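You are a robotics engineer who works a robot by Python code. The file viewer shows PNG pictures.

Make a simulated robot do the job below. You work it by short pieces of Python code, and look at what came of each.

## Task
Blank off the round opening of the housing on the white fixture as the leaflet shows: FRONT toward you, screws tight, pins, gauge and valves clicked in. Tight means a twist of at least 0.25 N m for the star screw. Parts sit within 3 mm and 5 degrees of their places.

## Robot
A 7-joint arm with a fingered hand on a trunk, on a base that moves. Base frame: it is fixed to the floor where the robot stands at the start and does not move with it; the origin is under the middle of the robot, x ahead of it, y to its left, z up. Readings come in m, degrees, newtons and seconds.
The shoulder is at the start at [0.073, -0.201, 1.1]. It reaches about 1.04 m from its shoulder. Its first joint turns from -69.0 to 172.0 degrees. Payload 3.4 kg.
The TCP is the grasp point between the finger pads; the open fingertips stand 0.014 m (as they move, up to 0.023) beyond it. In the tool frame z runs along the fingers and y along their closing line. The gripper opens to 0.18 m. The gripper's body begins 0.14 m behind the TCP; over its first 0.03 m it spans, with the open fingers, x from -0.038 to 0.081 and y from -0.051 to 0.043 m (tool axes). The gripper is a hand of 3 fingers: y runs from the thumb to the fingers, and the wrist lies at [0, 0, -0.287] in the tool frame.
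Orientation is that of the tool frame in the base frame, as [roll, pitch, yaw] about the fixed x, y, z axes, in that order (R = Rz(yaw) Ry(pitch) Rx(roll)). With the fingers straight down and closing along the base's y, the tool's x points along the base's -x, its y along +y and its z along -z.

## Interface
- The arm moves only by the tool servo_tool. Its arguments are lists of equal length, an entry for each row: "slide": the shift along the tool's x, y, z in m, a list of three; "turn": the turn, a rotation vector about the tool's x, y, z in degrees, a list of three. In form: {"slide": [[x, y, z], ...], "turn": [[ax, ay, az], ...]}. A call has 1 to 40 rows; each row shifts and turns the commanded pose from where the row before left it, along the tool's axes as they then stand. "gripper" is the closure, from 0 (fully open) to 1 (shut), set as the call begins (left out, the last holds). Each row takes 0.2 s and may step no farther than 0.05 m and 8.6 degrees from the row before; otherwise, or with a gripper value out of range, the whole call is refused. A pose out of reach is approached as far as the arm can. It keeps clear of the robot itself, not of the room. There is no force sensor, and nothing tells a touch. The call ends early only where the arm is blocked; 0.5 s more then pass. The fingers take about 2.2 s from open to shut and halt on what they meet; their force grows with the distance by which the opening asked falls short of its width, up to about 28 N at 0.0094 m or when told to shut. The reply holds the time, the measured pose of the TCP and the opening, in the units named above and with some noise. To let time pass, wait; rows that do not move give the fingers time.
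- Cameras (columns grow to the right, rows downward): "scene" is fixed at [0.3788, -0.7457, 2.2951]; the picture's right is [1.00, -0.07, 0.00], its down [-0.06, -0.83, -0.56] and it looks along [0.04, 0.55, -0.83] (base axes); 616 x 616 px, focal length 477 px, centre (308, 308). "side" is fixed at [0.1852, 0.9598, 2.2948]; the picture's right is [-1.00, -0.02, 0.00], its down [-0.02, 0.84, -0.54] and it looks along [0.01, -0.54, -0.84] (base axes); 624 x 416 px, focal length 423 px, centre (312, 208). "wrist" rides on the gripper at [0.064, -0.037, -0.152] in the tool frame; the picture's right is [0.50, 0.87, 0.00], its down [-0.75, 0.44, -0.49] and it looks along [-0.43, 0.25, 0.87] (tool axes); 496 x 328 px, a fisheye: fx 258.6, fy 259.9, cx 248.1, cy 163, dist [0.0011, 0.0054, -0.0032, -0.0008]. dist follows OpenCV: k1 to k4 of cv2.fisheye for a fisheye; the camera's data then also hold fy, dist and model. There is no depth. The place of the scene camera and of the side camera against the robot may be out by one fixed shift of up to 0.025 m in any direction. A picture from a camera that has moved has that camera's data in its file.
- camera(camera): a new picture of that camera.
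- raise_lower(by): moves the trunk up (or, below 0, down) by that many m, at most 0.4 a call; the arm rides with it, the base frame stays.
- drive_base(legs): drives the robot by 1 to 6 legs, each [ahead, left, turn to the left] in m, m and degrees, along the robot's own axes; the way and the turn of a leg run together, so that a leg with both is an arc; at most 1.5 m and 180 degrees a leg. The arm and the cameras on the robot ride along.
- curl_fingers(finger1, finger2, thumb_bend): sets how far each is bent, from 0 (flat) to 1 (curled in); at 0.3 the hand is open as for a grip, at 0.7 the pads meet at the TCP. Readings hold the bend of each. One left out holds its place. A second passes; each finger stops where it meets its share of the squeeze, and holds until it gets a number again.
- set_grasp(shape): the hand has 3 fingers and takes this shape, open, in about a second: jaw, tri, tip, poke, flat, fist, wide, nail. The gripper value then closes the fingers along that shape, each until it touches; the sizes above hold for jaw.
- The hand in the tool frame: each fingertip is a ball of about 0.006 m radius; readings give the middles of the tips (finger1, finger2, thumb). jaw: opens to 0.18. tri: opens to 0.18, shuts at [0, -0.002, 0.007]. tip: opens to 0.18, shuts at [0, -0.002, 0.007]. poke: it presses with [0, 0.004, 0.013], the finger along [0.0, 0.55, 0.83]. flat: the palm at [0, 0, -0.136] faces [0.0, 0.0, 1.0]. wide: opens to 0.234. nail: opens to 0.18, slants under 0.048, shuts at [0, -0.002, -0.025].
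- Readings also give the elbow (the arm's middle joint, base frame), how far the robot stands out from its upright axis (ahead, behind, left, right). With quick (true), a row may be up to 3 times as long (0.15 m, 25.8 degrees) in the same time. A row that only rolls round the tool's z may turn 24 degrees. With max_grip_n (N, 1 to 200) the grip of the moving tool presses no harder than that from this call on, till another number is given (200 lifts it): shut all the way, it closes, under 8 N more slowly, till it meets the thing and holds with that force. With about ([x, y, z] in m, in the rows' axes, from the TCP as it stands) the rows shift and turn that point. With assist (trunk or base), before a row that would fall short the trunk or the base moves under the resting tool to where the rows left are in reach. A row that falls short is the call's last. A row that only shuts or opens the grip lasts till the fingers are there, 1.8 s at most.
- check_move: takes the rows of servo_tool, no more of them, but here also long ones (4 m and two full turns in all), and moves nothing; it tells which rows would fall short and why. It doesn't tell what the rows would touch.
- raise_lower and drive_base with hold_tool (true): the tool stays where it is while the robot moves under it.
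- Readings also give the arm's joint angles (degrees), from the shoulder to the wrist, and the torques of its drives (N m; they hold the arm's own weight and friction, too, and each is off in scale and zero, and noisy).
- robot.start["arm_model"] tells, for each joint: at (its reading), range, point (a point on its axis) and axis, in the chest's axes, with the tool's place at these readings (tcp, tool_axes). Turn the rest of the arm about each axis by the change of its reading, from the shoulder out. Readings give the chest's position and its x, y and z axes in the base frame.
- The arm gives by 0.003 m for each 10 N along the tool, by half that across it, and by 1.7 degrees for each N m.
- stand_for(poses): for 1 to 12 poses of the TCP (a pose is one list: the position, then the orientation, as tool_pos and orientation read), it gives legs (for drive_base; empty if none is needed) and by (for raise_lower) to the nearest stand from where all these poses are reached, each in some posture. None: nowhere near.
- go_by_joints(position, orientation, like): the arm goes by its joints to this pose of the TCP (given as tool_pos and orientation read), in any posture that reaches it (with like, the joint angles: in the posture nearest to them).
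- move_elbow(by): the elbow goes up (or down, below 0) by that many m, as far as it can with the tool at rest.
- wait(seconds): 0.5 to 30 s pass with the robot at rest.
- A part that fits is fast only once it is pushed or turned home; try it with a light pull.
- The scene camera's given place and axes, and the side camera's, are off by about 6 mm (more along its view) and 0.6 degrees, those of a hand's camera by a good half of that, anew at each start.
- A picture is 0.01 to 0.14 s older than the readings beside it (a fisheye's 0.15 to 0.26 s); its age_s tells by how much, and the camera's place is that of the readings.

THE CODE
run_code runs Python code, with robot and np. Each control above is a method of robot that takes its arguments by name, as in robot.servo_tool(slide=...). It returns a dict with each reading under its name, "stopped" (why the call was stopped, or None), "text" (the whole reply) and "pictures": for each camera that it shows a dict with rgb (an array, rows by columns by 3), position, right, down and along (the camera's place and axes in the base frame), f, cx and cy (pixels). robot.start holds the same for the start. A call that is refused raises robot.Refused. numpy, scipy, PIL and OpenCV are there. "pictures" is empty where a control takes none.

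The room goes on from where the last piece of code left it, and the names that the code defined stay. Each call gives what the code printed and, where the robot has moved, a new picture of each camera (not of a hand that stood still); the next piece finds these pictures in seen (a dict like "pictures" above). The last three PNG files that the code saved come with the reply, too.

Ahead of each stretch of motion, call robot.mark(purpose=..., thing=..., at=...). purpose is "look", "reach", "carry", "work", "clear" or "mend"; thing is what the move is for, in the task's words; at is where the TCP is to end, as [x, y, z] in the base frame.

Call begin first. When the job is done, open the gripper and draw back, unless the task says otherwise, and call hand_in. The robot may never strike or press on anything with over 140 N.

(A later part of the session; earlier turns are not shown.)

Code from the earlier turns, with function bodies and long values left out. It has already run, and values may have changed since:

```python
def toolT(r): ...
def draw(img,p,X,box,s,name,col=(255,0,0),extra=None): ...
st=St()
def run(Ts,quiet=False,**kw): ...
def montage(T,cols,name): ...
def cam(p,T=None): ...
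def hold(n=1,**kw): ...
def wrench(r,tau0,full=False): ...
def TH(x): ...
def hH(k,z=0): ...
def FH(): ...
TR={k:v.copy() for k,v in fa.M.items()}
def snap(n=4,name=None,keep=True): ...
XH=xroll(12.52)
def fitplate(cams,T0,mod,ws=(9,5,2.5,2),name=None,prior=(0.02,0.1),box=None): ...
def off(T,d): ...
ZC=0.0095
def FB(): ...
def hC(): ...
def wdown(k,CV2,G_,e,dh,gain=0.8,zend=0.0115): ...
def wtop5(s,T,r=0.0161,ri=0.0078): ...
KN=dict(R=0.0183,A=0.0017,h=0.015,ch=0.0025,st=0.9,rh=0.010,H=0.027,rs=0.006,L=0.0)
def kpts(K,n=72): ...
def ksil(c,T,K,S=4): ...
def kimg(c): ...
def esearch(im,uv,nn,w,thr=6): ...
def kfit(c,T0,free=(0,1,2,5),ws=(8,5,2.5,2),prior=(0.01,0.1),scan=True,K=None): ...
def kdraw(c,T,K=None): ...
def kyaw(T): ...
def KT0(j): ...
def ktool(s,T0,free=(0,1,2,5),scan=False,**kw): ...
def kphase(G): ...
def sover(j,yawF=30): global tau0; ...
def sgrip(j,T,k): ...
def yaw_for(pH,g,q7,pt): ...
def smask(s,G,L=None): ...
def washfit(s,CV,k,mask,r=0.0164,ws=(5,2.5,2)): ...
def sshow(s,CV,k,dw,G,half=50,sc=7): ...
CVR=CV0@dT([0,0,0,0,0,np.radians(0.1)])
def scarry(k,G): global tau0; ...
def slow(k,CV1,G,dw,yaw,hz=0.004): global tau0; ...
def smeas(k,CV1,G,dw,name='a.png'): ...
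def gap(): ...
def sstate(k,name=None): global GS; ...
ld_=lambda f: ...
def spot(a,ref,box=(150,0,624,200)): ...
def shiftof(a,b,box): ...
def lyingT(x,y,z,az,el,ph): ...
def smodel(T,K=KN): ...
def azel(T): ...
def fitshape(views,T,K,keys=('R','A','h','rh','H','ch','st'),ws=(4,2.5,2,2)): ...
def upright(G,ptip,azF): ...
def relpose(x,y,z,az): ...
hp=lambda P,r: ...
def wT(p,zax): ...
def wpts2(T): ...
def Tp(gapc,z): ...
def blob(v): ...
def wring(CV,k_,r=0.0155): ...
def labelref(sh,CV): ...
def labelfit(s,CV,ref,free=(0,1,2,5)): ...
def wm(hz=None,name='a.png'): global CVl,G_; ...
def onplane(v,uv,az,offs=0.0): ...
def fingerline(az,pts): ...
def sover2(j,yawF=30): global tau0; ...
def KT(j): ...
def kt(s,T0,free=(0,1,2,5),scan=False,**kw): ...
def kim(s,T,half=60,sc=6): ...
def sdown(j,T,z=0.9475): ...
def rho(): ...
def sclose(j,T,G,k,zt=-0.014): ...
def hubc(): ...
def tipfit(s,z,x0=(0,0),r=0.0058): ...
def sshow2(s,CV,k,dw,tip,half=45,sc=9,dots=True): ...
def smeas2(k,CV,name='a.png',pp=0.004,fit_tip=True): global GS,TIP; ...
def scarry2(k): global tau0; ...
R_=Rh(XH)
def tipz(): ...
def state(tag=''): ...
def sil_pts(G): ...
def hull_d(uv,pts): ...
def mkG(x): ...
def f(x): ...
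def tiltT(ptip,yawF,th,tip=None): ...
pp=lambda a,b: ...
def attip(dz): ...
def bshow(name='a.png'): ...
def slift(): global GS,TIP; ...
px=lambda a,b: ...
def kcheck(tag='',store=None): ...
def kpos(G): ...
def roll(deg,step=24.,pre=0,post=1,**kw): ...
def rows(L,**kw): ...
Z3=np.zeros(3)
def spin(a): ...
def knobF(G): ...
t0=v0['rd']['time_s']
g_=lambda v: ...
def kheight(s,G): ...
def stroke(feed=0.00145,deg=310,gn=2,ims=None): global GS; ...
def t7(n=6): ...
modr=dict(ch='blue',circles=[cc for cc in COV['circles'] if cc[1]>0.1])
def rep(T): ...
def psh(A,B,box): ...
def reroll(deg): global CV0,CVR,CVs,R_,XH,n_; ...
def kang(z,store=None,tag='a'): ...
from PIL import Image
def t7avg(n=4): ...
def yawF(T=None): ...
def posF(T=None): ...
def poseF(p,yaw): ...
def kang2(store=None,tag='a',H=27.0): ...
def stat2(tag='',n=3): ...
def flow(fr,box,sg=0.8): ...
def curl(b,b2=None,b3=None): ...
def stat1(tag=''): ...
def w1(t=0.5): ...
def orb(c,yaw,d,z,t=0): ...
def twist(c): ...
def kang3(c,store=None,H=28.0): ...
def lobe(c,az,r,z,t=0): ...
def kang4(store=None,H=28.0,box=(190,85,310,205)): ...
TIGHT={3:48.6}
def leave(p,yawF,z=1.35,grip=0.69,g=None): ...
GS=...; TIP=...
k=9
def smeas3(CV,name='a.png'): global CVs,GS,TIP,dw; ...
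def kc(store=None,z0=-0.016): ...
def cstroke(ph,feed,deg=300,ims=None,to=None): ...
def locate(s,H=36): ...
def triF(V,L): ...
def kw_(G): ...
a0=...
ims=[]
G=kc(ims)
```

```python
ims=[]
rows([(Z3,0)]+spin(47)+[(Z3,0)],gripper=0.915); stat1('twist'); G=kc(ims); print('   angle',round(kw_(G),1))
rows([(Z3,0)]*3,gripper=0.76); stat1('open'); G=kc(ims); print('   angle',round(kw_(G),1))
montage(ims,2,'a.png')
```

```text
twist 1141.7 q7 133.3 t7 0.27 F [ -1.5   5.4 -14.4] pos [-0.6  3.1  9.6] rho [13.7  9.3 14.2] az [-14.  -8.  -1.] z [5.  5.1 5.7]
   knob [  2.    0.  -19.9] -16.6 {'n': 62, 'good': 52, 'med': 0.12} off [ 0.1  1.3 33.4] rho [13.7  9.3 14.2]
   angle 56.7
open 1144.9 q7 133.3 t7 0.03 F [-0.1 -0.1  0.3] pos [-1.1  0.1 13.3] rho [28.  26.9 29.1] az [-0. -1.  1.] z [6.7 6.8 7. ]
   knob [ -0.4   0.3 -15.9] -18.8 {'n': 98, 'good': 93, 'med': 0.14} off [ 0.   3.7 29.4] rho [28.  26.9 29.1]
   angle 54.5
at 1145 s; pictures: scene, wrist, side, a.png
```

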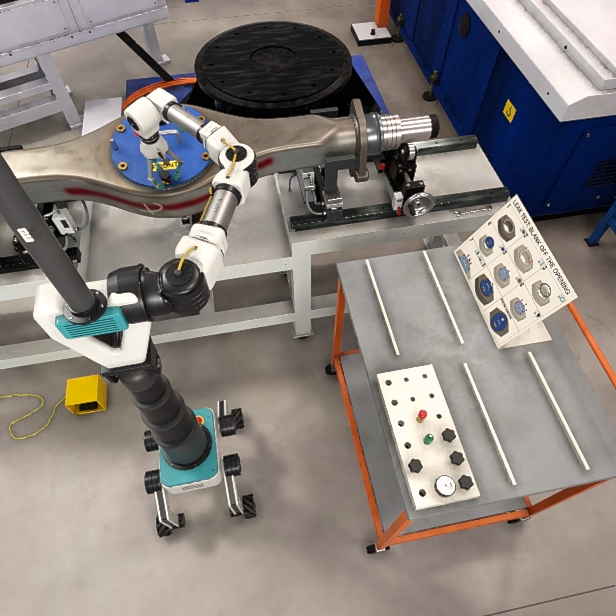

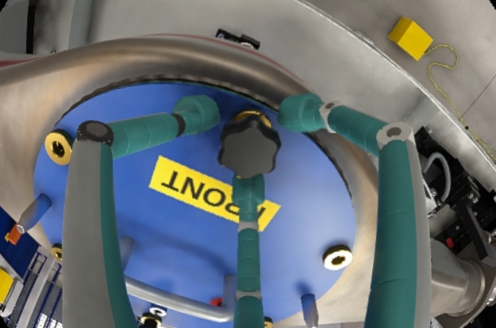

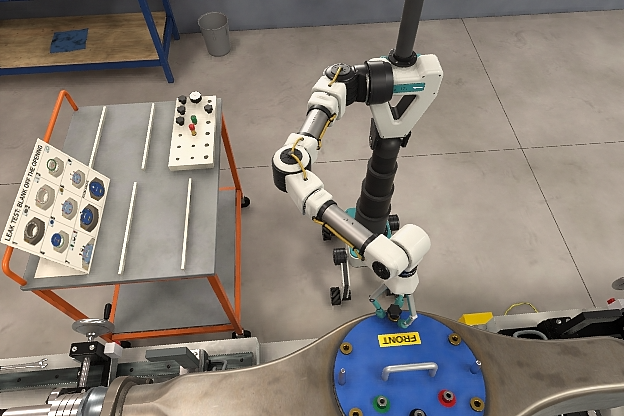

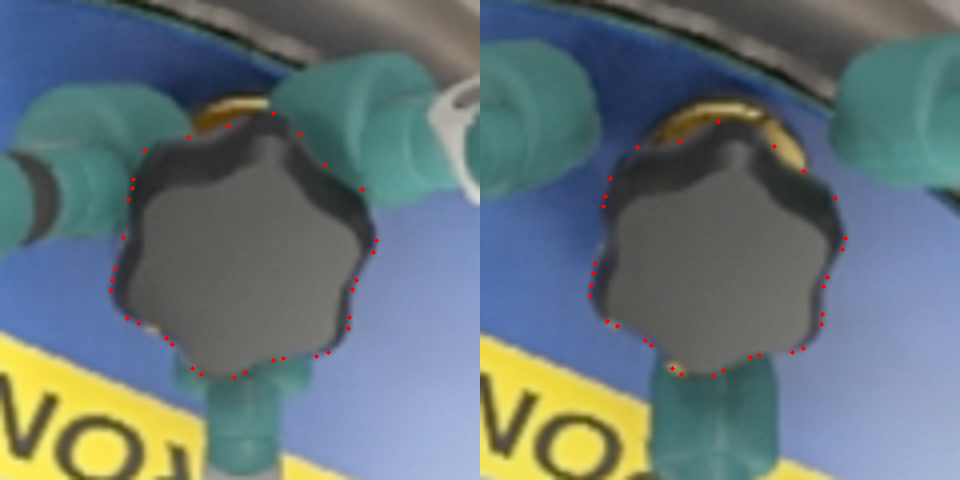

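```python
ims=[]; a0=kw_(G)
rows([([0,0,0.003],-8)]+spin(kphase(G)-240+8)+[(Z3,0)]); stat1('back'); print(posF())
rows([(Z3,0)]*2+spin(71)+[(Z3,0)],gripper=0.895); stat1('twist'); G=kc(ims); a=kw_(G); print('   angle',round(a,1))
for i in range(3):
    if abs((a-a0+30)%60-30)<4 or rho().min()<8: break
    a0=a; rows(spin(47)+[(Z3,0)]); stat1('twist'); G=kc(ims); a=kw_(G); print('   angle',round(a,1))
rows([(Z3,0)]*3,gripper=0.76); stat1('open'); G=kc(ims); print('   angle',round(kw_(G),1))
montage(ims,3,'a.png')
```

```text
back 1148.0 q7 -125.2 t7 0.01 F [-0.3  0.1 -0.7] pos [ 0.   0.2 17. ] rho [28.  26.9 29.1] az [-0. -1.  1.] z [6.7 6.8 7. ]
[-1.0635  0.2002 16.9781]
twist 1150.3 q7 -54.5 t7 0.33 F [ -2.3  -6.5 -18.3] pos [-2.4  0.2 10.8] rho [13.2 12.1 13.4] az [-29. -25.   3.] z [5.2 4.5 6.4]
   knob [  1.7   1.6 -19.8] -25.7 {'n': 63, 'good': 63, 'med': 0.16} off [ 1.9  5.1 36.3] rho [13.2 12.1 13.4]
   angle 39.8
twist 1152.7 q7 -6.8 t7 0.09 F [ -1.9  -1.1 -13.2] pos [-0.2  1.3 12. ] rho [12.4 13.8 15.5] az [-7. -1.  0.] z [6.4 6.3 7.5]
   knob [ -0.6   0.4 -16.7] -1.2 {'n': 58, 'good': 52, 'med': 0.15} off [ 0.3  2.4 33.2] rho [12.4 13.8 15.5]
   angle 52.0
twist 1155.0 q7 39.0 t7 0.33 F [-12.6   3.  -17.9] pos [-5.5  3.8 11.7] rho [17.8 12.6 15.5] az [-16.   2.   0.] z [5.9 6.5 7.5]
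   knob [  4.9   0.5 -19.5] 28.0 {'n': 74, 'good': 65, 'med': 0.12} off [ 5.5  2.8 36. ] rho [17.8 12.6 15.5]
   angle 7.0
twist 1157.4 q7 86.5 t7 0.06 F [-10.6   7.4 -11.1] pos [-7.6  4.3 13.9] rho [19.2 12.  16.8] az [ 1. -3.  0.] z [8.7 6.6 7.7]
   knob [  5.7  -2.7 -17.4] -24.1 {'n': 53, 'good': 44, 'med': 0.09} off [ 6.3  1.  33.9] rho [19.2 12.  16.8]
   angle 2.4
open 1159.9 q7 86.8 t7 -0.02 F [-0.3 -0.4  0.1] pos [-1.1  0.5 18.8] rho [27.6 27.9 28.2] az [1. 0. 0.] z [7.1 7.4 7.4]
   knob [ -0.8  -1.3 -13. ] -19.9 {'n': 96, 'good': 72, 'med': 0.21} off [ 0.8  4.7 29.5] rho [27.6 27.9 28.2]
   angle 6.9
at 1160 s; pictures: scene, wrist, side, a.png
```

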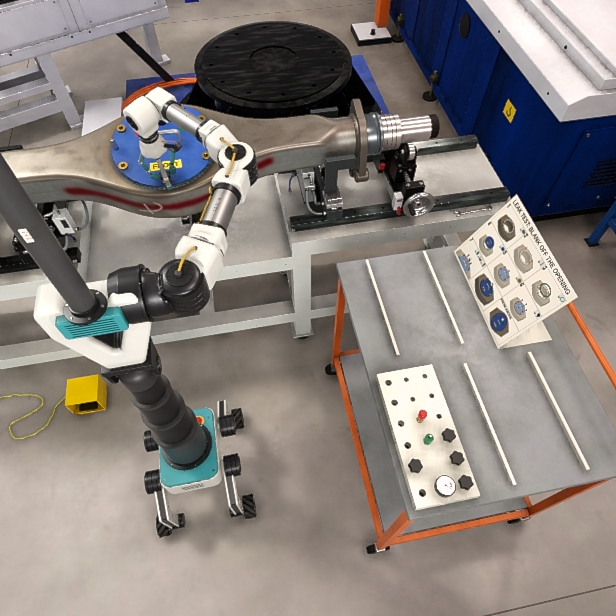

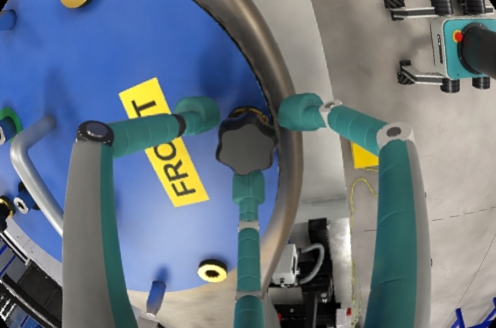

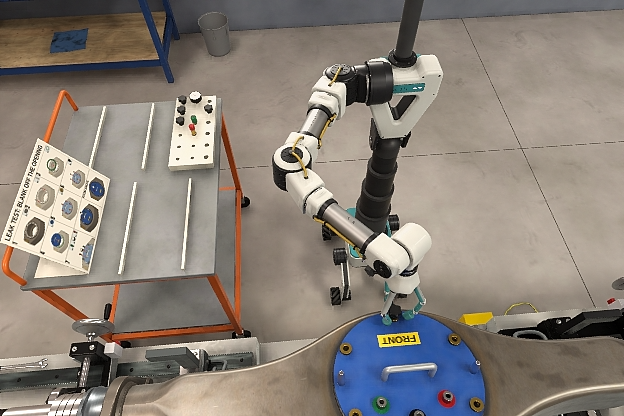

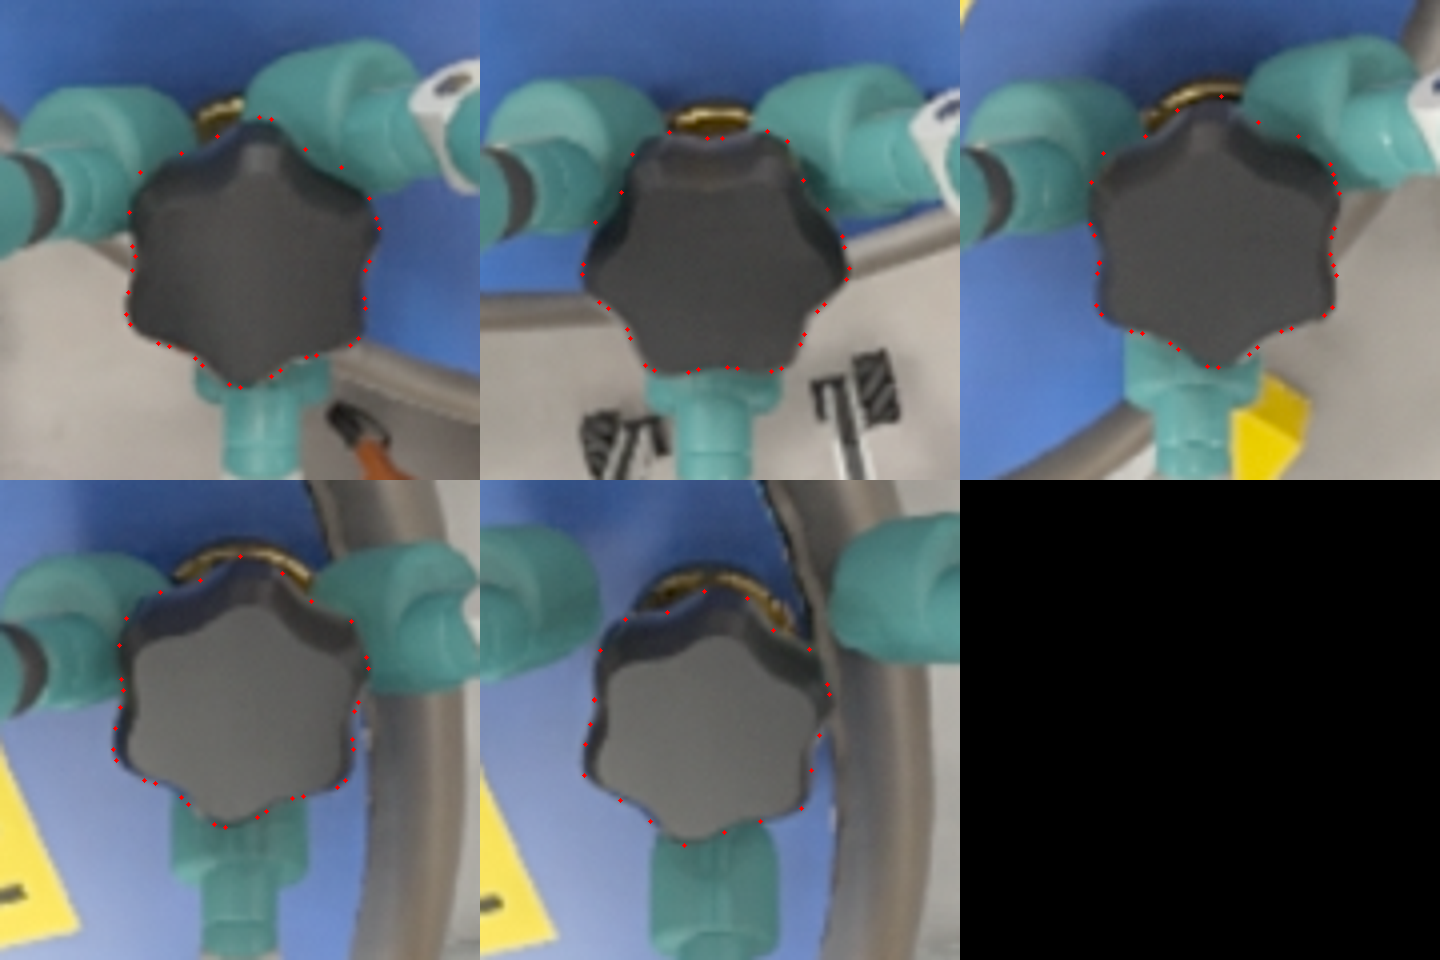

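```python
ims=[]; a0=kw_(G); tot=0
rows([([0,0,-0.001],-8)]+spin(kphase(G)-180+8)+[(Z3,0)]); stat1('back')
for i in range(7):
    if i==0: rows([(Z3,0)]*2+spin(23.5)+[(Z3,0)],gripper=0.895)
    else: rows(spin(23.5)+[(Z3,0)])
    stat1('twist'); G=kc(ims); a=kw_(G); d=(a-a0+24)%60-24; tot+=d; a0=a; print('   angle',round(a,1),'step',round(d,1),'total',round(tot,1))
    if rho().min()<8 or np.hypot(*FH()[:2])>14: break
rows([(Z3,0)]*3,gripper=0.76); stat1('open'); G=kc(ims); print('   angle',round(kw_(G),1))
montage(ims,4,'a.png')
```

```text
back 1162.7 q7 -113.4 t7 0.02 F [-0.5 -0.1 -1.2] pos [-1.6 -0.9 17.8] rho [27.6 27.9 28.2] az [1. 0. 0.] z [7.1 7.4 7.4]
twist 1164.8 q7 -91.2 t7 0.4 F [ -2.  -11.5 -15.5] pos [-3.1 -4.3  8.4] rho [11.6  7.5 10.9] az [-46.  25.   2.] z [3.9 3.2 5.4]
   knob [  3.9   5.  -24.7] 24.9 {'n': 62, 'good': 59, 'med': 0.15} off [ 1.5 10.1 40.1] rho [11.6  7.5 10.9]
   angle 53.7 step -13.1 total -13.1
open 1167.0 q7 -89.7 t7 0.05 F [-0.  -0.3  0.3] pos [-1.3 -0.2 14.3] rho [28.4 28.  27.2] az [0. 1. 1.] z [7.6 7.  7.3]
   knob [  3.6  -1.1 -22.2] 15.6 {'n': 78, 'good': 51, 'med': 0.28} off [-2.8  5.4 37.7] rho [28.4 28.  27.2]
   angle 45.9
at 1167 s; pictures: scene, wrist, side, a.png
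```

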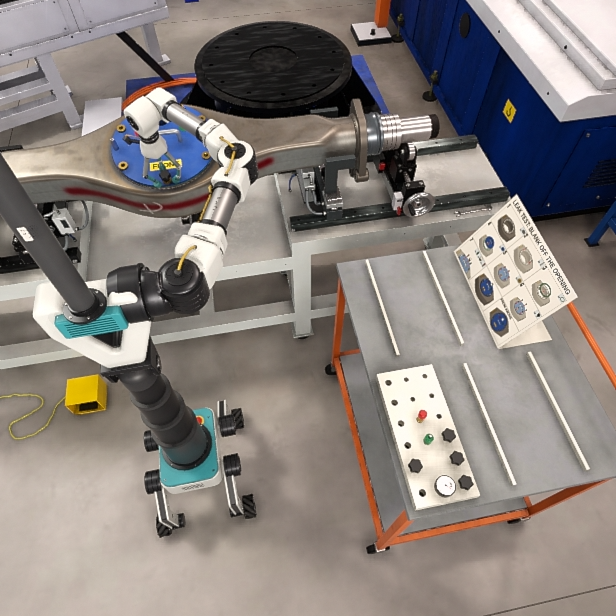

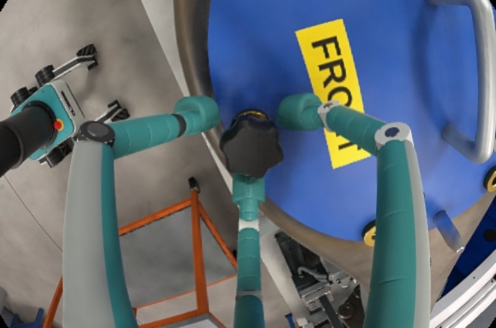

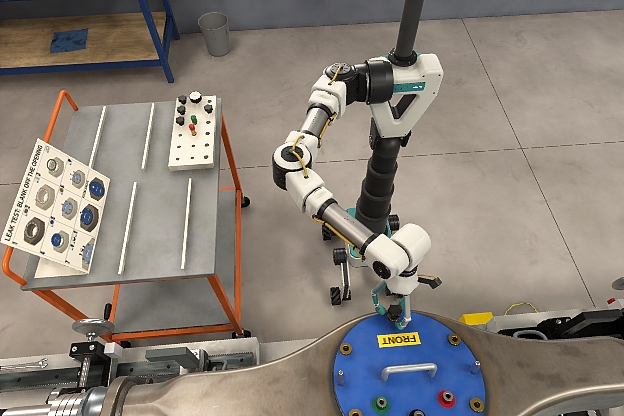

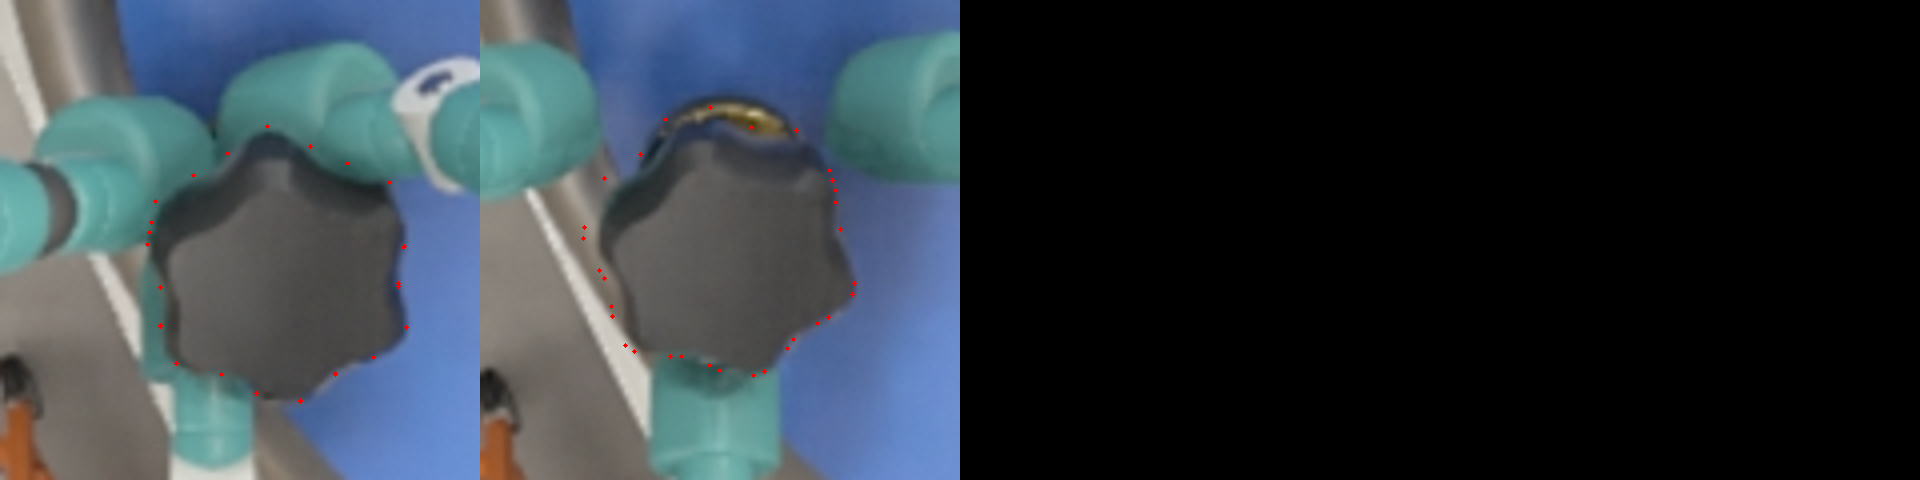

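```python
L0=[r for r in st.log if r['time_s']<175]
prev=None
for r in L0:
    tp=np.array(r['fingertips']); 
    if r['tool_pos'][1]>0.5 and r['tool_pos'][2]<1.26:
        if prev is None or r['time_s']-prev>8: t0=np.array(r['joint torques']); print('--')
        prev=r['time_s']; print(r['time_s'],r['shape'],r['tool_pos'],'w',r['grip_width'],'rho',np.round(np.hypot(tp[:,0],tp[:,1])*1000,1),'z',np.round(tp[:,2]*1000,1),'F',wrench(r,t0)[0].round(1))
```

```text
--
40.8 jaw [0.1018, 0.7598, 1.2262] w 0.0177 rho [14.   9.7 12.8] z [5.8 6.  6. ] F [0. 0. 0.]
41.8 jaw [0.1025, 0.7583, 1.2117] w 0.0177 rho [14.   9.7 12.8] z [5.8 6.  6. ] F [ 0.1 -0.2 -0.8]
43.4 jaw [0.103, 0.7541, 1.2015] w 0.017 rho [13.4  8.9 12.7] z [4.9 5.4 7.3] F [  3.1 -12.1   4.5]
45.6 jaw [0.1026, 0.756, 1.2023] w 0.0176 rho [13.1  8.9 12.7] z [4.3 5.5 7.3] F [  2.8 -14.3   3.3]
46.3 jaw [0.102, 0.7573, 1.2021] w 0.0175 rho [14.9  8.9 12. ] z [4.4 5.5 6.5] F [  4.2 -16.2   4.4]
47.1 jaw [0.1018, 0.7582, 1.2018] w 0.0172 rho [14.   9.3 12. ] z [4.1 5.1 6.5] F [  4.8 -18.6   3.9]
48.4 jaw [0.1041, 0.7554, 1.2006] w 0.0178 rho [14.   9.8 12.8] z [4.1 4.9 6.9] F [  2.9 -12.7   1.2]
49.2 jaw [0.1028, 0.7543, 1.2015] w 0.0176 rho [14.   9.8 12.8] z [4.1 4.9 6.9] F [ 2.5 -9.2  4. ]
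50.1 jaw [0.1049, 0.753, 1.201] w 0.0186 rho [14.6 10.8 10.6] z [4.  4.8 5.6] F [ 1.6 -7.9  4. ]
50.7 jaw [0.1031, 0.7507, 1.2018] w 0.0188 rho [14.6 10.8 10.6] z [4.  4.8 5.6] F [ 1.6 -6.8  3.8]
51.2 jaw [0.104, 0.7494, 1.2002] w 0.0188 rho [14.6  9.9 11.1] z [4.  6.5 4.9] F [ 1.8 -6.   3.8]
57.9 jaw [0.106, 0.7344, 1.2008] w 0.0 rho [36.8 29.5 20.3] z [-13.6  -6.1  -6. ] F [ 0.9 -0.5  2.2]
64.0 jaw [0.098, 0.7446, 1.2181] w 0.0 rho [12.  15.   5.4] z [5.2 1.4 4.7] F [-0.7 -0.6 -0.5]
--
77.1 jaw [0.1445, 0.7071, 1.2112] w 0.0477 rho [29.6 29.9 30.1] z [7.7 6.6 7. ] F [0. 0. 0.]
78.7 jaw [0.1449, 0.7163, 1.1744] w 0.0413 rho [27.9 27.8 26.3] z [8.1 6.4 7.9] F [-0.2  0.3 -0.4]
79.5 jaw [0.1437, 0.7171, 1.1715] w 0.0413 rho [27.9 27.8 26.3] z [8.1 6.4 7.9] F [-0.1  0.  -0. ]
80.1 jaw [0.1436, 0.7179, 1.1698] w 0.0413 rho [27.9 27.8 26.3] z [8.1 6.4 7.9] F [ 0.1  0.  -0.2]
80.7 jaw [0.1442, 0.7193, 1.1682] w 0.0413 rho [27.9 27.8 26.3] z [8.1 6.4 7.9] F [ 0.1 -0.   0.2]
82.0 jaw [0.1442, 0.7195, 1.167] w 0.041 rho [27.9 27.8 26.3] z [8.1 6.4 7.9] F [-0.2 -0.2  2.8]
82.9 jaw [0.1443, 0.7174, 1.1661] w 0.0334 rho [22.1 18.7 22.9] z [6.7 6.2 7. ] F [ 1.5 -0.9  1. ]
83.8 jaw [0.1441, 0.7177, 1.1664] w 0.0251 rho [17.  17.4 20.9] z [8.  6.7 6.1] F [0.8 0.  1.3]
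85.9 jaw [0.1439, 0.7164, 1.1733] w 0.0226 rho [ 9.6  9.6 20.2] z [6.2 5.5 6.9] F [-0.4  0.4 -1.9]
90.4 jaw [0.1448, 0.7131, 1.1878] w 0.0221 rho [ 8.2  9.  20.6] z [5.9 5.  7.1] F [-0.5  0.8 -2. ]
97.7 jaw [0.1149, 0.7383, 1.2222] w 0.0221 rho [ 7.1  9.3 20.6] z [6.2 4.3 7.1] F [-18.8  10.3  -2.3]
100.0 jaw [0.1179, 0.7382, 1.2101] w 0.0228 rho [ 7.1  9.3 20.6] z [6.2 4.3 7.1] F [-19.2  10.7  -2.4]
100.8 jaw [0.1192, 0.7386, 1.2084] w 0.0228 rho [ 7.1  9.3 20.6] z [6.2 4.3 7.1] F [-19.6  11.5  -2.9]
101.2 jaw [0.1178, 0.7384, 1.2087] w 0.0228 rho [ 7.1  9.3 20.6] z [6.2 4.3 7.1] F [-18.4  10.6  -2.6]
101.8 jaw [0.1175, 0.7387, 1.2056] w 0.0228 rho [ 7.1  9.3 20.6] z [6.2 4.3 7.1] F [-19.4  11.1  -2.2]
102.4 jaw [0.1175, 0.7386, 1.2052] w 0.0228 rho [ 8.6  9.3 20.6] z [5.4 4.3 7.1] F [-18.7  10.9  -1.6]
102.9 jaw [0.1168, 0.7381, 1.2033] w 0.0228 rho [ 7.   8.5 20.6] z [6.3 4.9 7.1] F [-19.6  11.3  -1.9]
103.9 jaw [0.1179, 0.7387, 1.2017] w 0.0229 rho [ 7.6  8.5 20.6] z [6.9 4.4 7.1] F [-19.7  10.6   1. ]
104.5 jaw [0.117, 0.7419, 1.1964] w 0.0229 rho [ 7.6  8.5 20.6] z [6.9 4.4 7.1] F [-20.1  10.4  -0. ]
105.1 jaw [0.1179, 0.7403, 1.1946] w 0.0224 rho [ 7.6  9.8 20.6] z [6.9 5.5 7.1] F [-19.3   8.6   2.8]
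105.8 jaw [0.1161, 0.7418, 1.1939] w 0.0224 rho [ 8.3  8.4 20.6] z [5.1 5.1 7.1] F [-18.7   7.4   5.4]
106.3 jaw [0.116, 0.7422, 1.1935] w 0.0223 rho [ 8.3  8.4 20.6] z [5.1 5.1 7.1] F [-19.    6.5   6.4]
106.8 jaw [0.1172, 0.7426, 1.1933] w 0.0219 rho [ 8.3  8.4 20.6] z [5.1 5.1 7.1] F [-18.8   6.2   7.6]
107.5 jaw [0.1185, 0.7424, 1.1899] w 0.0217 rho [ 8.3  8.4 20.6] z [5.1 5.1 7.1] F [-19.2   7.    5.8]
109.1 jaw [0.1176, 0.7416, 1.1959] w 0.0218 rho [ 6.4 10.5 20.6] z [6.2 6.1 7.1] F [-21.2  14.8 -10.6]
110.4 jaw [0.1181, 0.7404, 1.1982] w 0.0291 rho [11.9 16.6 22.6] z [6.6 5.9 7.4] F [-19.4  11.2  -1.8]
--
137.7 jaw [-0.2258, 0.6927, 1.2148] w 0.0129 rho [12.6 14.3 10.8] z [7.3 6.4 7.2] F [0. 0. 0.]
139.2 jaw [-0.2228, 0.6939, 1.2063] w 0.0115 rho [12.6 13.8 10.8] z [7.3 7.3 7.2] F [-0.2  0.3 -0.8]
139.9 jaw [-0.2237, 0.6932, 1.2052] w 0.0114 rho [12.6 13.8 10.8] z [7.3 7.3 7.2] F [0.1 0.1 0.3]
140.8 jaw [-0.2257, 0.6955, 1.2023] w 0.0124 rho [12.6 13.8 10.8] z [7.3 7.3 7.2] F [-0.2  0.4  0.3]
141.7 jaw [-0.2238, 0.6947, 1.1977] w 0.0124 rho [12.6 13.8 10.8] z [7.3 7.3 7.2] F [0.7 1.4 2.2]
142.8 jaw [-0.2245, 0.6963, 1.1959] w 0.0124 rho [12.6 13.8 10.8] z [7.3 7.3 7.2] F [1.6 1.3 2.1]
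143.9 jaw [-0.2251, 0.6954, 1.1936] w 0.0124 rho [11.3 13.8 10.8] z [7.2 7.3 7.2] F [1.9 1.  5.6]
144.8 jaw [-0.224, 0.6961, 1.1922] w 0.0123 rho [12.8 13.8 10.8] z [7.  7.3 7.2] F [0.5 0.5 6.2]
145.7 jaw [-0.2241, 0.697, 1.1916] w 0.0133 rho [12.7 13.8 10.8] z [7.1 7.3 7.2] F [ 1.1 -0.5  9.1]
146.6 jaw [-0.2247, 0.6974, 1.1912] w 0.0134 rho [13.2 13.8 10.8] z [7.1 7.3 7.2] F [ 1.5 -1.  10.4]
147.5 jaw [-0.2242, 0.6977, 1.1875] w 0.0133 rho [13.2 13.8 10.8] z [7.1 7.3 7.2] F [ 1.1 -0.5  7.3]
148.8 jaw [-0.2235, 0.6973, 1.1887] w 0.0123 rho [13.2 14.3 10.8] z [7.1 7.2 7.2] F [-1.6  0.7 -9.7]
150.1 jaw [-0.2242, 0.6972, 1.1918] w 0.0373 rho [24.9 24.8 24.9] z [7.1 7.3 7.1] F [-0.   0.5  0.7]
at 1167 s; pictures: none, as the robot has not moved
```

```python
prev=None
for r in [r for r in st.log if 175<r['time_s']<520]:
    tp=np.array(r['fingertips']); 
    if r['tool_pos'][1]>0.5 and 1.0<r['tool_pos'][2]<1.28:
        if prev is None or r['time_s']-prev>8: t0=np.array(r['joint torques']); print('--')
        prev=r['time_s']; print(r['time_s'],r['shape'],r['tool_pos'],'w',r['grip_width'],'rho',np.round(np.hypot(tp[:,0],tp[:,1])*1000,1),'z',np.round(tp[:,2]*1000,1),'F',wrench(r,t0)[0].round(1))
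```

```text
--
239.2 jaw [-0.0453, 0.8665, 1.2786] w 0.0131 rho [ 3.8 10.9  4.2] z [3.3 7.2 3.3] F [0. 0. 0.]
240.9 jaw [-0.0447, 0.8701, 1.2474] w 0.0131 rho [ 4.3 10.9  4.2] z [3.2 7.2 3.3] F [-0.4 -0.7  0.5]
242.4 jaw [-0.0449, 0.8761, 1.2216] w 0.013 rho [ 5.2 11.2  4.2] z [3.  6.5 3.3] F [-1.   0.5 -1.3]
245.5 jaw [-0.0481, 0.8147, 1.2693] w 0.0266 rho [20.2 20.9 19.8] z [6.6 7.  7.4] F [-0.8 -2.3  2.6]
--
272.5 jaw [-0.0575, 0.6997, 1.2779] w 0.0022 rho [4.7 6.2 4. ] z [7.1 5.8 5.1] F [0. 0. 0.]
273.8 jaw [-0.0553, 0.7125, 1.261] w 0.0022 rho [4.7 6.2 3. ] z [7.1 5.8 6.1] F [ 0.   0.2 -0.2]
275.3 jaw [-0.0572, 0.7117, 1.2394] w 0.0022 rho [4.7 6.2 3. ] z [7.1 5.8 6.1] F [-0.2  1.1  0.8]
277.4 jaw [-0.0559, 0.7165, 1.2043] w 0.0 rho [ 6.5 21.1  1.3] z [ 1.7 -2.5  3.6] F [-0.4 -1.7  0.9]
279.4 jaw [-0.0556, 0.7174, 1.2028] w 0.0895 rho [50.6 51.7 50.8] z [6.9 8.4 8.2] F [-0.8 -0.3 20. ]
--
310.6 jaw [0.0896, 0.651, 1.1879] w 0.0295 rho [20.  20.  20.1] z [6.  6.7 7. ] F [0. 0. 0.]
311.4 jaw [0.0953, 0.6531, 1.1731] w 0.0295 rho [20.  20.  20.1] z [6.  6.7 7. ] F [ 0.3 -0.5  0.7]
312.3 jaw [0.0953, 0.6544, 1.172] w 0.0304 rho [20.1 20.2 20.1] z [5.8 6.4 7. ] F [ 0.6 -1.6  3. ]
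312.7 jaw [0.0952, 0.6544, 1.1717] w 0.0303 rho [20.6 19.3 20.1] z [6.5 7.2 7. ] F [ 0.4 -1.8  3.7]
313.3 jaw [0.0951, 0.6546, 1.1702] w 0.0304 rho [19.8 19.3 20.1] z [6.3 7.2 7. ] F [ 0.3 -1.7  5.4]
314.8 jaw [0.0961, 0.6527, 1.1668] w 0.029 rho [17.  17.7 17.9] z [5.7 6.6 6.2] F [-1.   0.9  0.8]
316.5 jaw [0.0961, 0.6524, 1.1664] w 0.0437 rho [27.6 28.3 28.5] z [7.3 6.3 6.8] F [ 0.5 -0.7  3. ]
318.1 jaw [0.0988, 0.6294, 1.2619] w 0.0423 rho [27.5 26.6 28.5] z [7.6 6.5 6.8] F [-0.   0.2  0.9]
--
337.7 jaw [-0.0367, 0.5417, 1.2074] w 0.0275 rho [20.1 19.1 20. ] z [6.9 6.7 7.2] F [0. 0. 0.]
339.6 jaw [-0.0401, 0.5512, 1.1552] w 0.0263 rho [16.5 14.7 14.3] z [6.4 5.6 5.8] F [-0.4  0.7  2.5]
341.1 jaw [-0.0393, 0.5523, 1.1534] w 0.044 rho [27.8 28.  28. ] z [6.9 7.  7.3] F [-0.6  0.2 -1.7]
342.7 jaw [-0.036, 0.5272, 1.2638] w 0.0442 rho [27.8 28.  28. ] z [6.9 7.  7.3] F [-0.5  0.6  0.5]
--
366.7 nail [-0.1935, 0.6096, 1.1987] w 0.028 rho [20.7 21.  19.5] z [-24.7 -25.2 -25.4] F [0. 0. 0.]
368.3 nail [-0.1975, 0.6242, 1.1411] w 0.028 rho [20.7 21.  19.5] z [-24.7 -25.2 -25.4] F [ 0.   0.1 -0.6]
369.6 nail [-0.1955, 0.6233, 1.1405] w 0.0276 rho [19.3 18.5 17.8] z [-26.7 -26.2 -26.2] F [ 1.9 -1.7  8.4]
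371.6 nail [-0.196, 0.6225, 1.1385] w 0.0422 rho [27.5 27.  26.9] z [-25.3 -24.6 -24.8] F [-0.9  1.1 -1.8]
373.1 nail [-0.1933, 0.6003, 1.2477] w 0.0425 rho [27.5 27.  26.9] z [-25.3 -24.6 -24.8] F [-0.3  0.6 -0.1]
--
392.4 nail [-0.214, 0.775, 1.2351] w 0.0286 rho [20.5 20.4 19.9] z [-25.6 -24.8 -25. ] F [0. 0. 0.]
393.8 nail [-0.2146, 0.7863, 1.1801] w 0.0291 rho [20.8 20.4 19.4] z [-24.8 -24.8 -25.3] F [-0.2  0.3 -0.7]
394.8 nail [-0.2143, 0.7879, 1.1763] w 0.0283 rho [18.5 19.9 16.8] z [-27.7 -25.9 -27.1] F [ 1.7 -0.9  8.1]
396.9 nail [-0.2153, 0.7892, 1.1773] w 0.0423 rho [28.3 26.8 27.1] z [-25.2 -25.2 -25. ] F [-0.7  1.  -1.6]
--
419.0 nail [-0.0795, 0.8744, 1.2515] w 0.0287 rho [20.4 20.9 19. ] z [-25.  -24.2 -25.4] F [0. 0. 0.]
420.4 nail [-0.079, 0.8849, 1.1965] w 0.0287 rho [20.4 20.8 19. ] z [-25.  -25.1 -25.4] F [-0.1  0.2 -1.1]
421.5 nail [-0.0798, 0.8847, 1.1957] w 0.0277 rho [20.1 19.  17.7] z [-26.9 -25.7 -26.8] F [ 0.8 -0.1  7.6]
423.7 nail [-0.0782, 0.8838, 1.1948] w 0.0426 rho [27.2 27.6 28.3] z [-24.7 -24.9 -24.5] F [-0.7  1.2 -2.1]
--
446.1 nail [0.0769, 0.8107, 1.2348] w 0.0285 rho [21.1 21.4 19. ] z [-25.3 -24.8 -26.3] F [0. 0. 0.]
447.6 nail [0.0741, 0.8188, 1.1805] w 0.0285 rho [21.1 21.4 19. ] z [-25.3 -24.8 -26.3] F [-0.4 -0.3 -0.9]
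448.8 nail [0.0735, 0.8208, 1.1758] w 0.0282 rho [19.6 18.7 17.9] z [-25.9 -25.6 -26.7] F [0.1 0.3 7.9]
454.0 nail [0.0743, 0.821, 1.1745] w 0.0405 rho [26.6 27.2 26.9] z [-24.9 -25.1 -24. ] F [-1.1  0.5 -2.2]
--
478.8 jaw [-0.0341, 0.533, 1.2439] w 0.0318 rho [20.7 21.9 19.9] z [6.8 7.4 6.2] F [0. 0. 0.]
480.2 jaw [-0.043, 0.5409, 1.2055] w 0.0318 rho [20.7 21.9 19.9] z [6.8 7.4 6.2] F [-0.8  0.4 -1.6]
481.5 jaw [-0.0394, 0.5395, 1.2018] w 0.0321 rho [21.9 20.5 19.9] z [6.2 7.  6.2] F [-0.7  0.6 -1.6]
482.4 jaw [-0.0399, 0.5411, 1.1966] w 0.0317 rho [19.6 17.2 19.4] z [6.6 5.3 6. ] F [ 0.   0.9 -0.7]
483.4 jaw [-0.0403, 0.5415, 1.1934] w 0.0035 rho [9.1 6.8 7.9] z [7.3 7.6 6.3] F [-0.9  0.6  1.1]
484.3 jaw [-0.0398, 0.5423, 1.1949] w 0.0 rho [6.3 7.2 1.2] z [3.8 7.4 4.5] F [-0.5  1.5 10.3]
at 1167 s; pictures: none, as the robot has not moved
```

```python
def kopen(ims=None,H=29):
    s=snap(2,'ko'); s['T']=s['Tm']; G0=np.diag([1.,-1,-1,1]); G0[:3,3]=[0,0.001,(posF(s['Tm'])[2]-H)/1000]; T,G=kt(s,s['T']@G0,free=(0,1,5),scan=True)
    I=np.clip((s['rgb']/255.)**0.7*255,0,255).astype(np.uint8)
    if ims is not None: ims.append(draw(I,cam(s),kdraw(cam(s),T,KN)[::2],(190,85,310,205),4,None))
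    M=R_.T@T[:3,:3]; a=(-np.degrees(np.arctan2(M[1,0],M[0,0])))%60
    print('   KNOB',round(a,1),'angle',round(kw_(G),1),'phase',round(kphase(G),1),'at',posF(T)[:2].round(1),kfit.info); return G
ims=[]; G=kopen(ims,H=30); s=snap(2,'tilt'); T=fitplate([cam(s)],CVR,modr); rep(T)
rows([([0,0,-0.001],kphase(G)/2),(Z3,kphase(G)/2)] if abs(kphase(G))<17 else [([0,0,-0.001],0),(Z3,kphase(G))])
rows([(Z3,0)]*2+spin(23)+[(Z3,0)],gripper=0.875,max_grip_n=2); stat1('light'); G=kopen(ims,H=30)
montage(ims,2,'a.png')
```

```text
KNOB 6.5 angle 46.2 phase 15.9 at [-0.4  1.4] {'n': 84, 'good': 59, 'med': 0.24}
  plate: n [60] med px 0.03
   vs CVR [ 0.4 -1.2  0.3] [-0.25  0.68 -0.  ] tilt 11.89
light 1170.1 q7 -50.6 t7 0.11 F [-1.1 -3.4 -9.5] pos [-2.  -1.3 13. ] rho [17.5 16.1 15.5] az [-3.  2. -1.] z [7.3 6.5 6.9]
   KNOB 9.0 angle 49.2 phase -20.2 at [-0.1 -0.7] {'n': 61, 'good': 42, 'med': 0.27}
at 1171 s; pictures: scene, wrist, side, a.png
```

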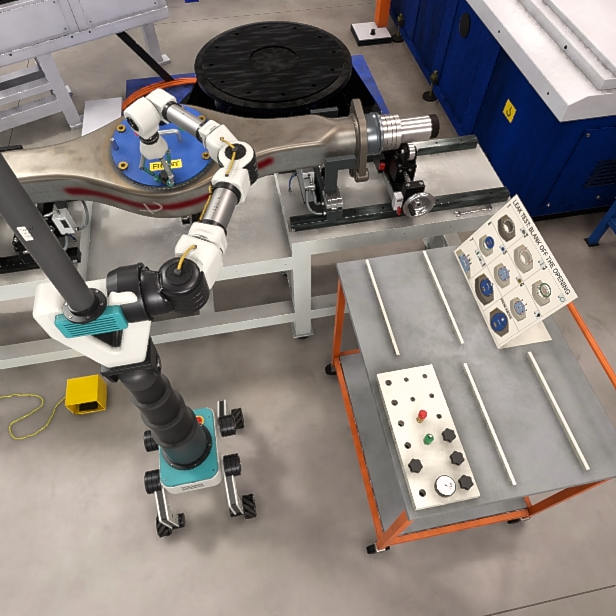

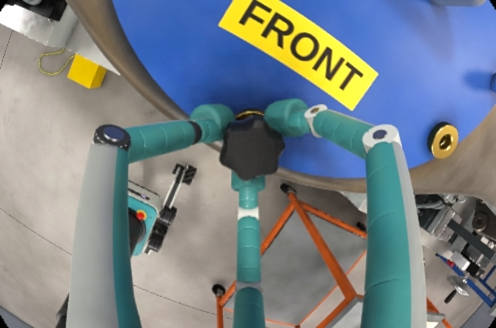

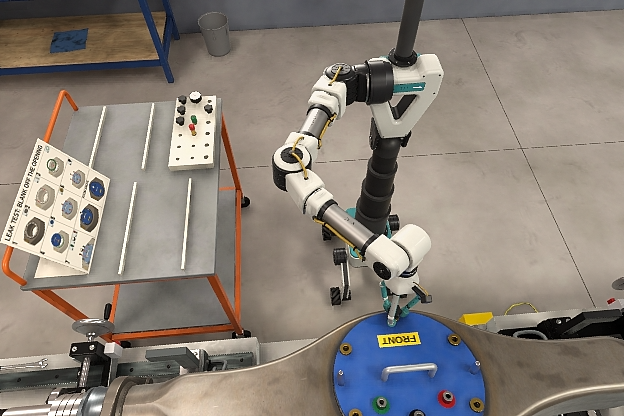

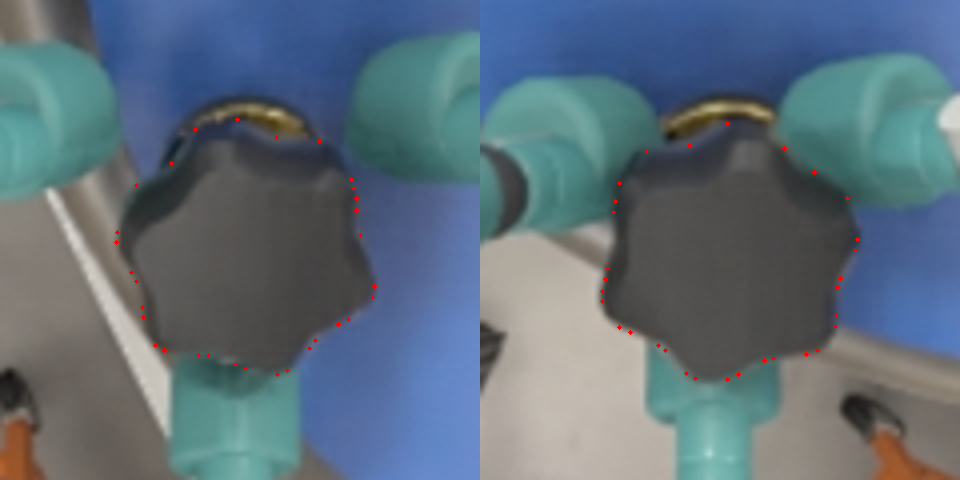

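```python
def tighten(ph,deg=47,g=0.895,ims=None,H=30):
    d=ph if ph>-8 else ph+60
    rows(spin(d)) if abs(d)>2 else None
    rows([(Z3,0)]*2+spin(deg),gripper=g,max_grip_n=200); r=st.r; stat1('twist')
    rows([(Z3,0)]*4,gripper=0.76); return kopen(ims,H)
ims=[]; G=tighten(kphase(G),ims=ims); montage(ims,1,'a.png')
```

```text
twist 1176.7 q7 35.2 t7 0.26 F [ -5.7   2.  -10.4] pos [-2.9  1.8 12.5] rho [14.9 13.5 15.5] az [-10.  -1.   1.] z [6.  5.7 6.6]
   KNOB 30.2 angle 10.0 phase -26.0 at [-0.4  1.6] {'n': 109, 'good': 80, 'med': 0.28}
at 1178 s; pictures: scene, wrist, side, a.png
```

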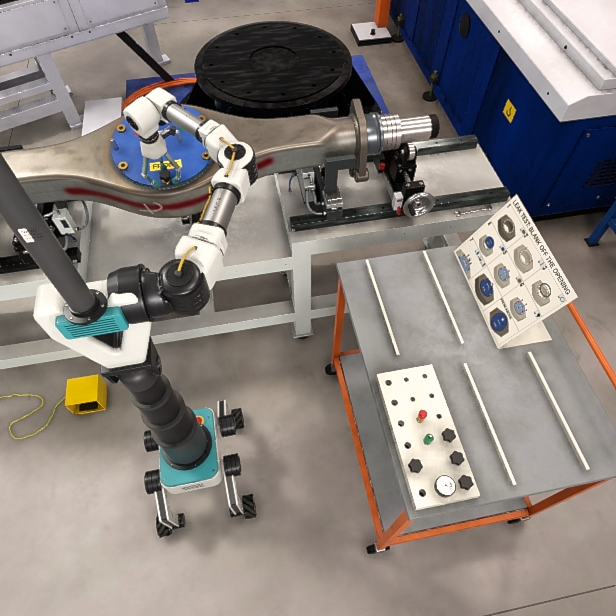

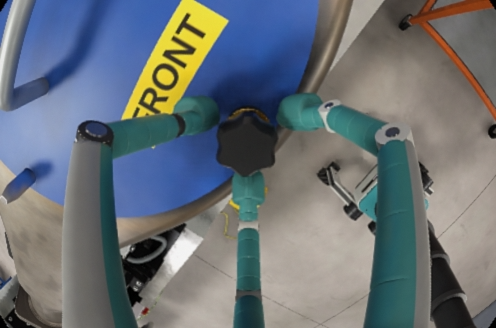

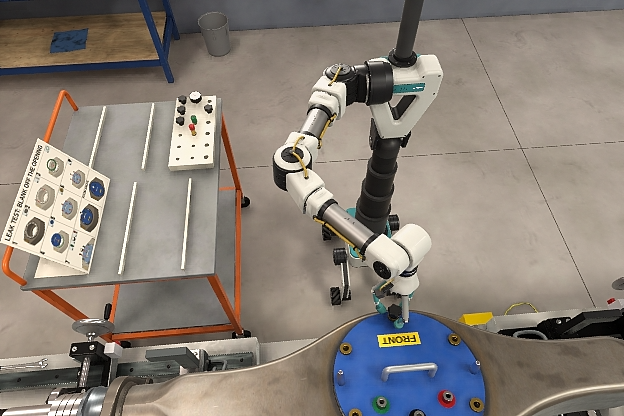

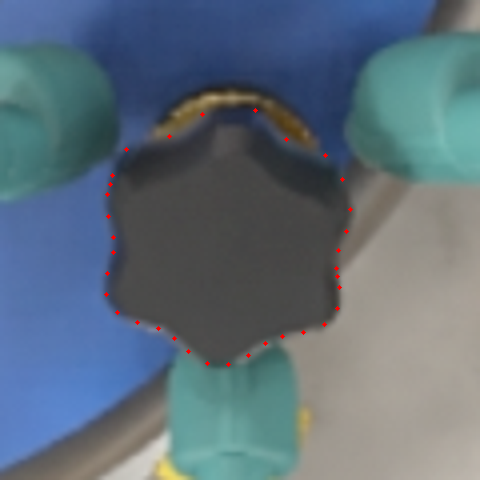

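```python
TIGHT[9]=30.2
if leave(TR['s4'],30): T,G=sover2(4,30)
```

```text
q7 37.0 -83.0 err 0.0 end [0.045 0.498 1.35 ]
base F [ 0.0707 -1.081 ] 9.53 None
knob vs map [-0.6 -2.3 -2.4] in tool [-2.3  0.7 24.4] phase -0.0 {'n': 130, 'good': 120, 'med': 0.19} [84.2, 37.0, -98.7, 68.4, -90.2, 76.9, -78.5]
at 1189 s; pictures: scene, wrist, side, a.png
```

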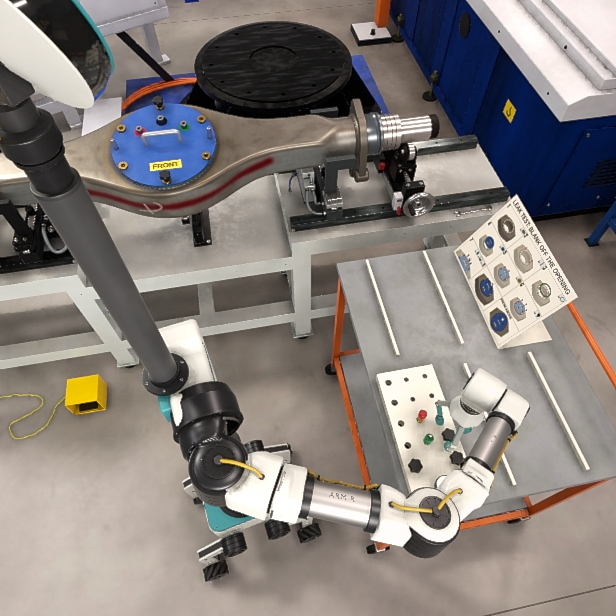

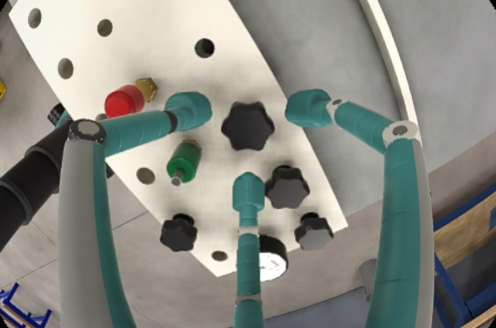

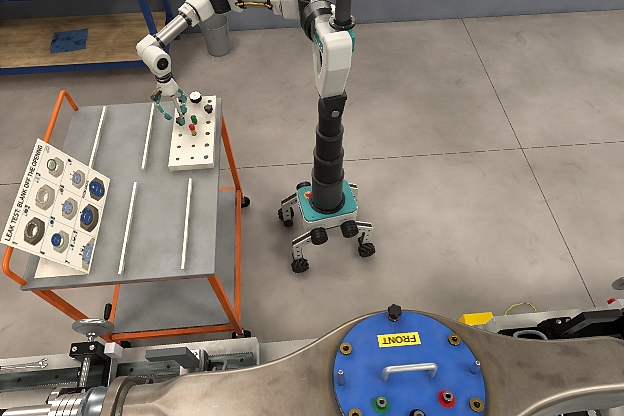

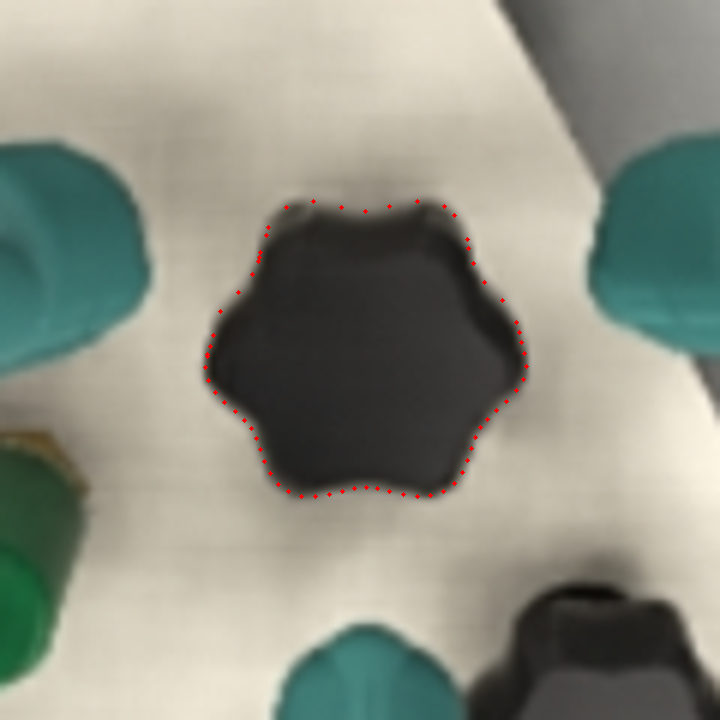

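```python
def spick(j,T,kk):
    global GS,TIP,k
    x,y=st.T[:2,3]+0.7*(T[:2,3]-st.T[:2,3]); T0=st.T.copy(); T0[:3,3]=[x,y,0.9466]
    run([off(T0,[0,0,dz]) for dz in (0.028,0.016,0.006,0,0,0)],quiet=True,gripper=0.73)
    s=snap(2,'at s%s'%j); T,G=kt(s,T); print('at: in tool',np.round(G[:3,3]*1000,1),round(kphase(G),1),kfit.info,FB().round(1))
    if not(np.hypot(*G[:2,3])<0.0035 and -0.0165<G[2,3]<-0.010 and abs(FB()).max()<4): Image.fromarray(kim(s,T)).save('a.png'); return False
    hold(3,gripper=0.88,max_grip_n=4,quiet=True); print(rho(),FB().round(1),st.r['grip_width'])
    if rho().mean()>20: hold(2,quiet=True); print(rho())
    k=kk; robot.mark(purpose='carry',thing='star screw',at=[round(float(x),3) for x in (TH(XH)@np.r_[hH(kk,ZC+0.03),1])[:3]])
    slift(); s=st.views[-1]; T,G=kt(s,s['T']@GS); print(np.round(G[:3,3]*1000,1),kfit.info)
    if not -0.0195<G[2,3]<-0.011: return False
    GS=G; TIP=tipfit(s,G[2,3]+0.055,(0,0)); print(TIP*1000,tipfit.sc); return True
ok=spick(4,T,7)
```

```text
at: in tool [  2.3  -1.  -13.1] -0.5 {'n': 103, 'good': 77, 'med': 0.2} [ 0.1 -0.4  0.2]
[19.  18.3 20. ] [ 0.1  0.2 -2.3] 0.0272
lifted 0.0287 [17.8 15.7 19.1] [ 0.5 -0.1 -3. ]
knob [  0.6   0.2 -17.5] 2.9 {'n': 69, 'good': 57, 'med': 0.19} tip [ 0.4  3.3 37.5] 8.2 hub [ 1.2 -1.6]
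[  0.2   0.4 -16.8] {'n': 70, 'good': 56, 'med': 0.18}
[ 0.1     3.3    38.2275] 8.2
at 1194 s; pictures: scene, wrist, side, a.png
```

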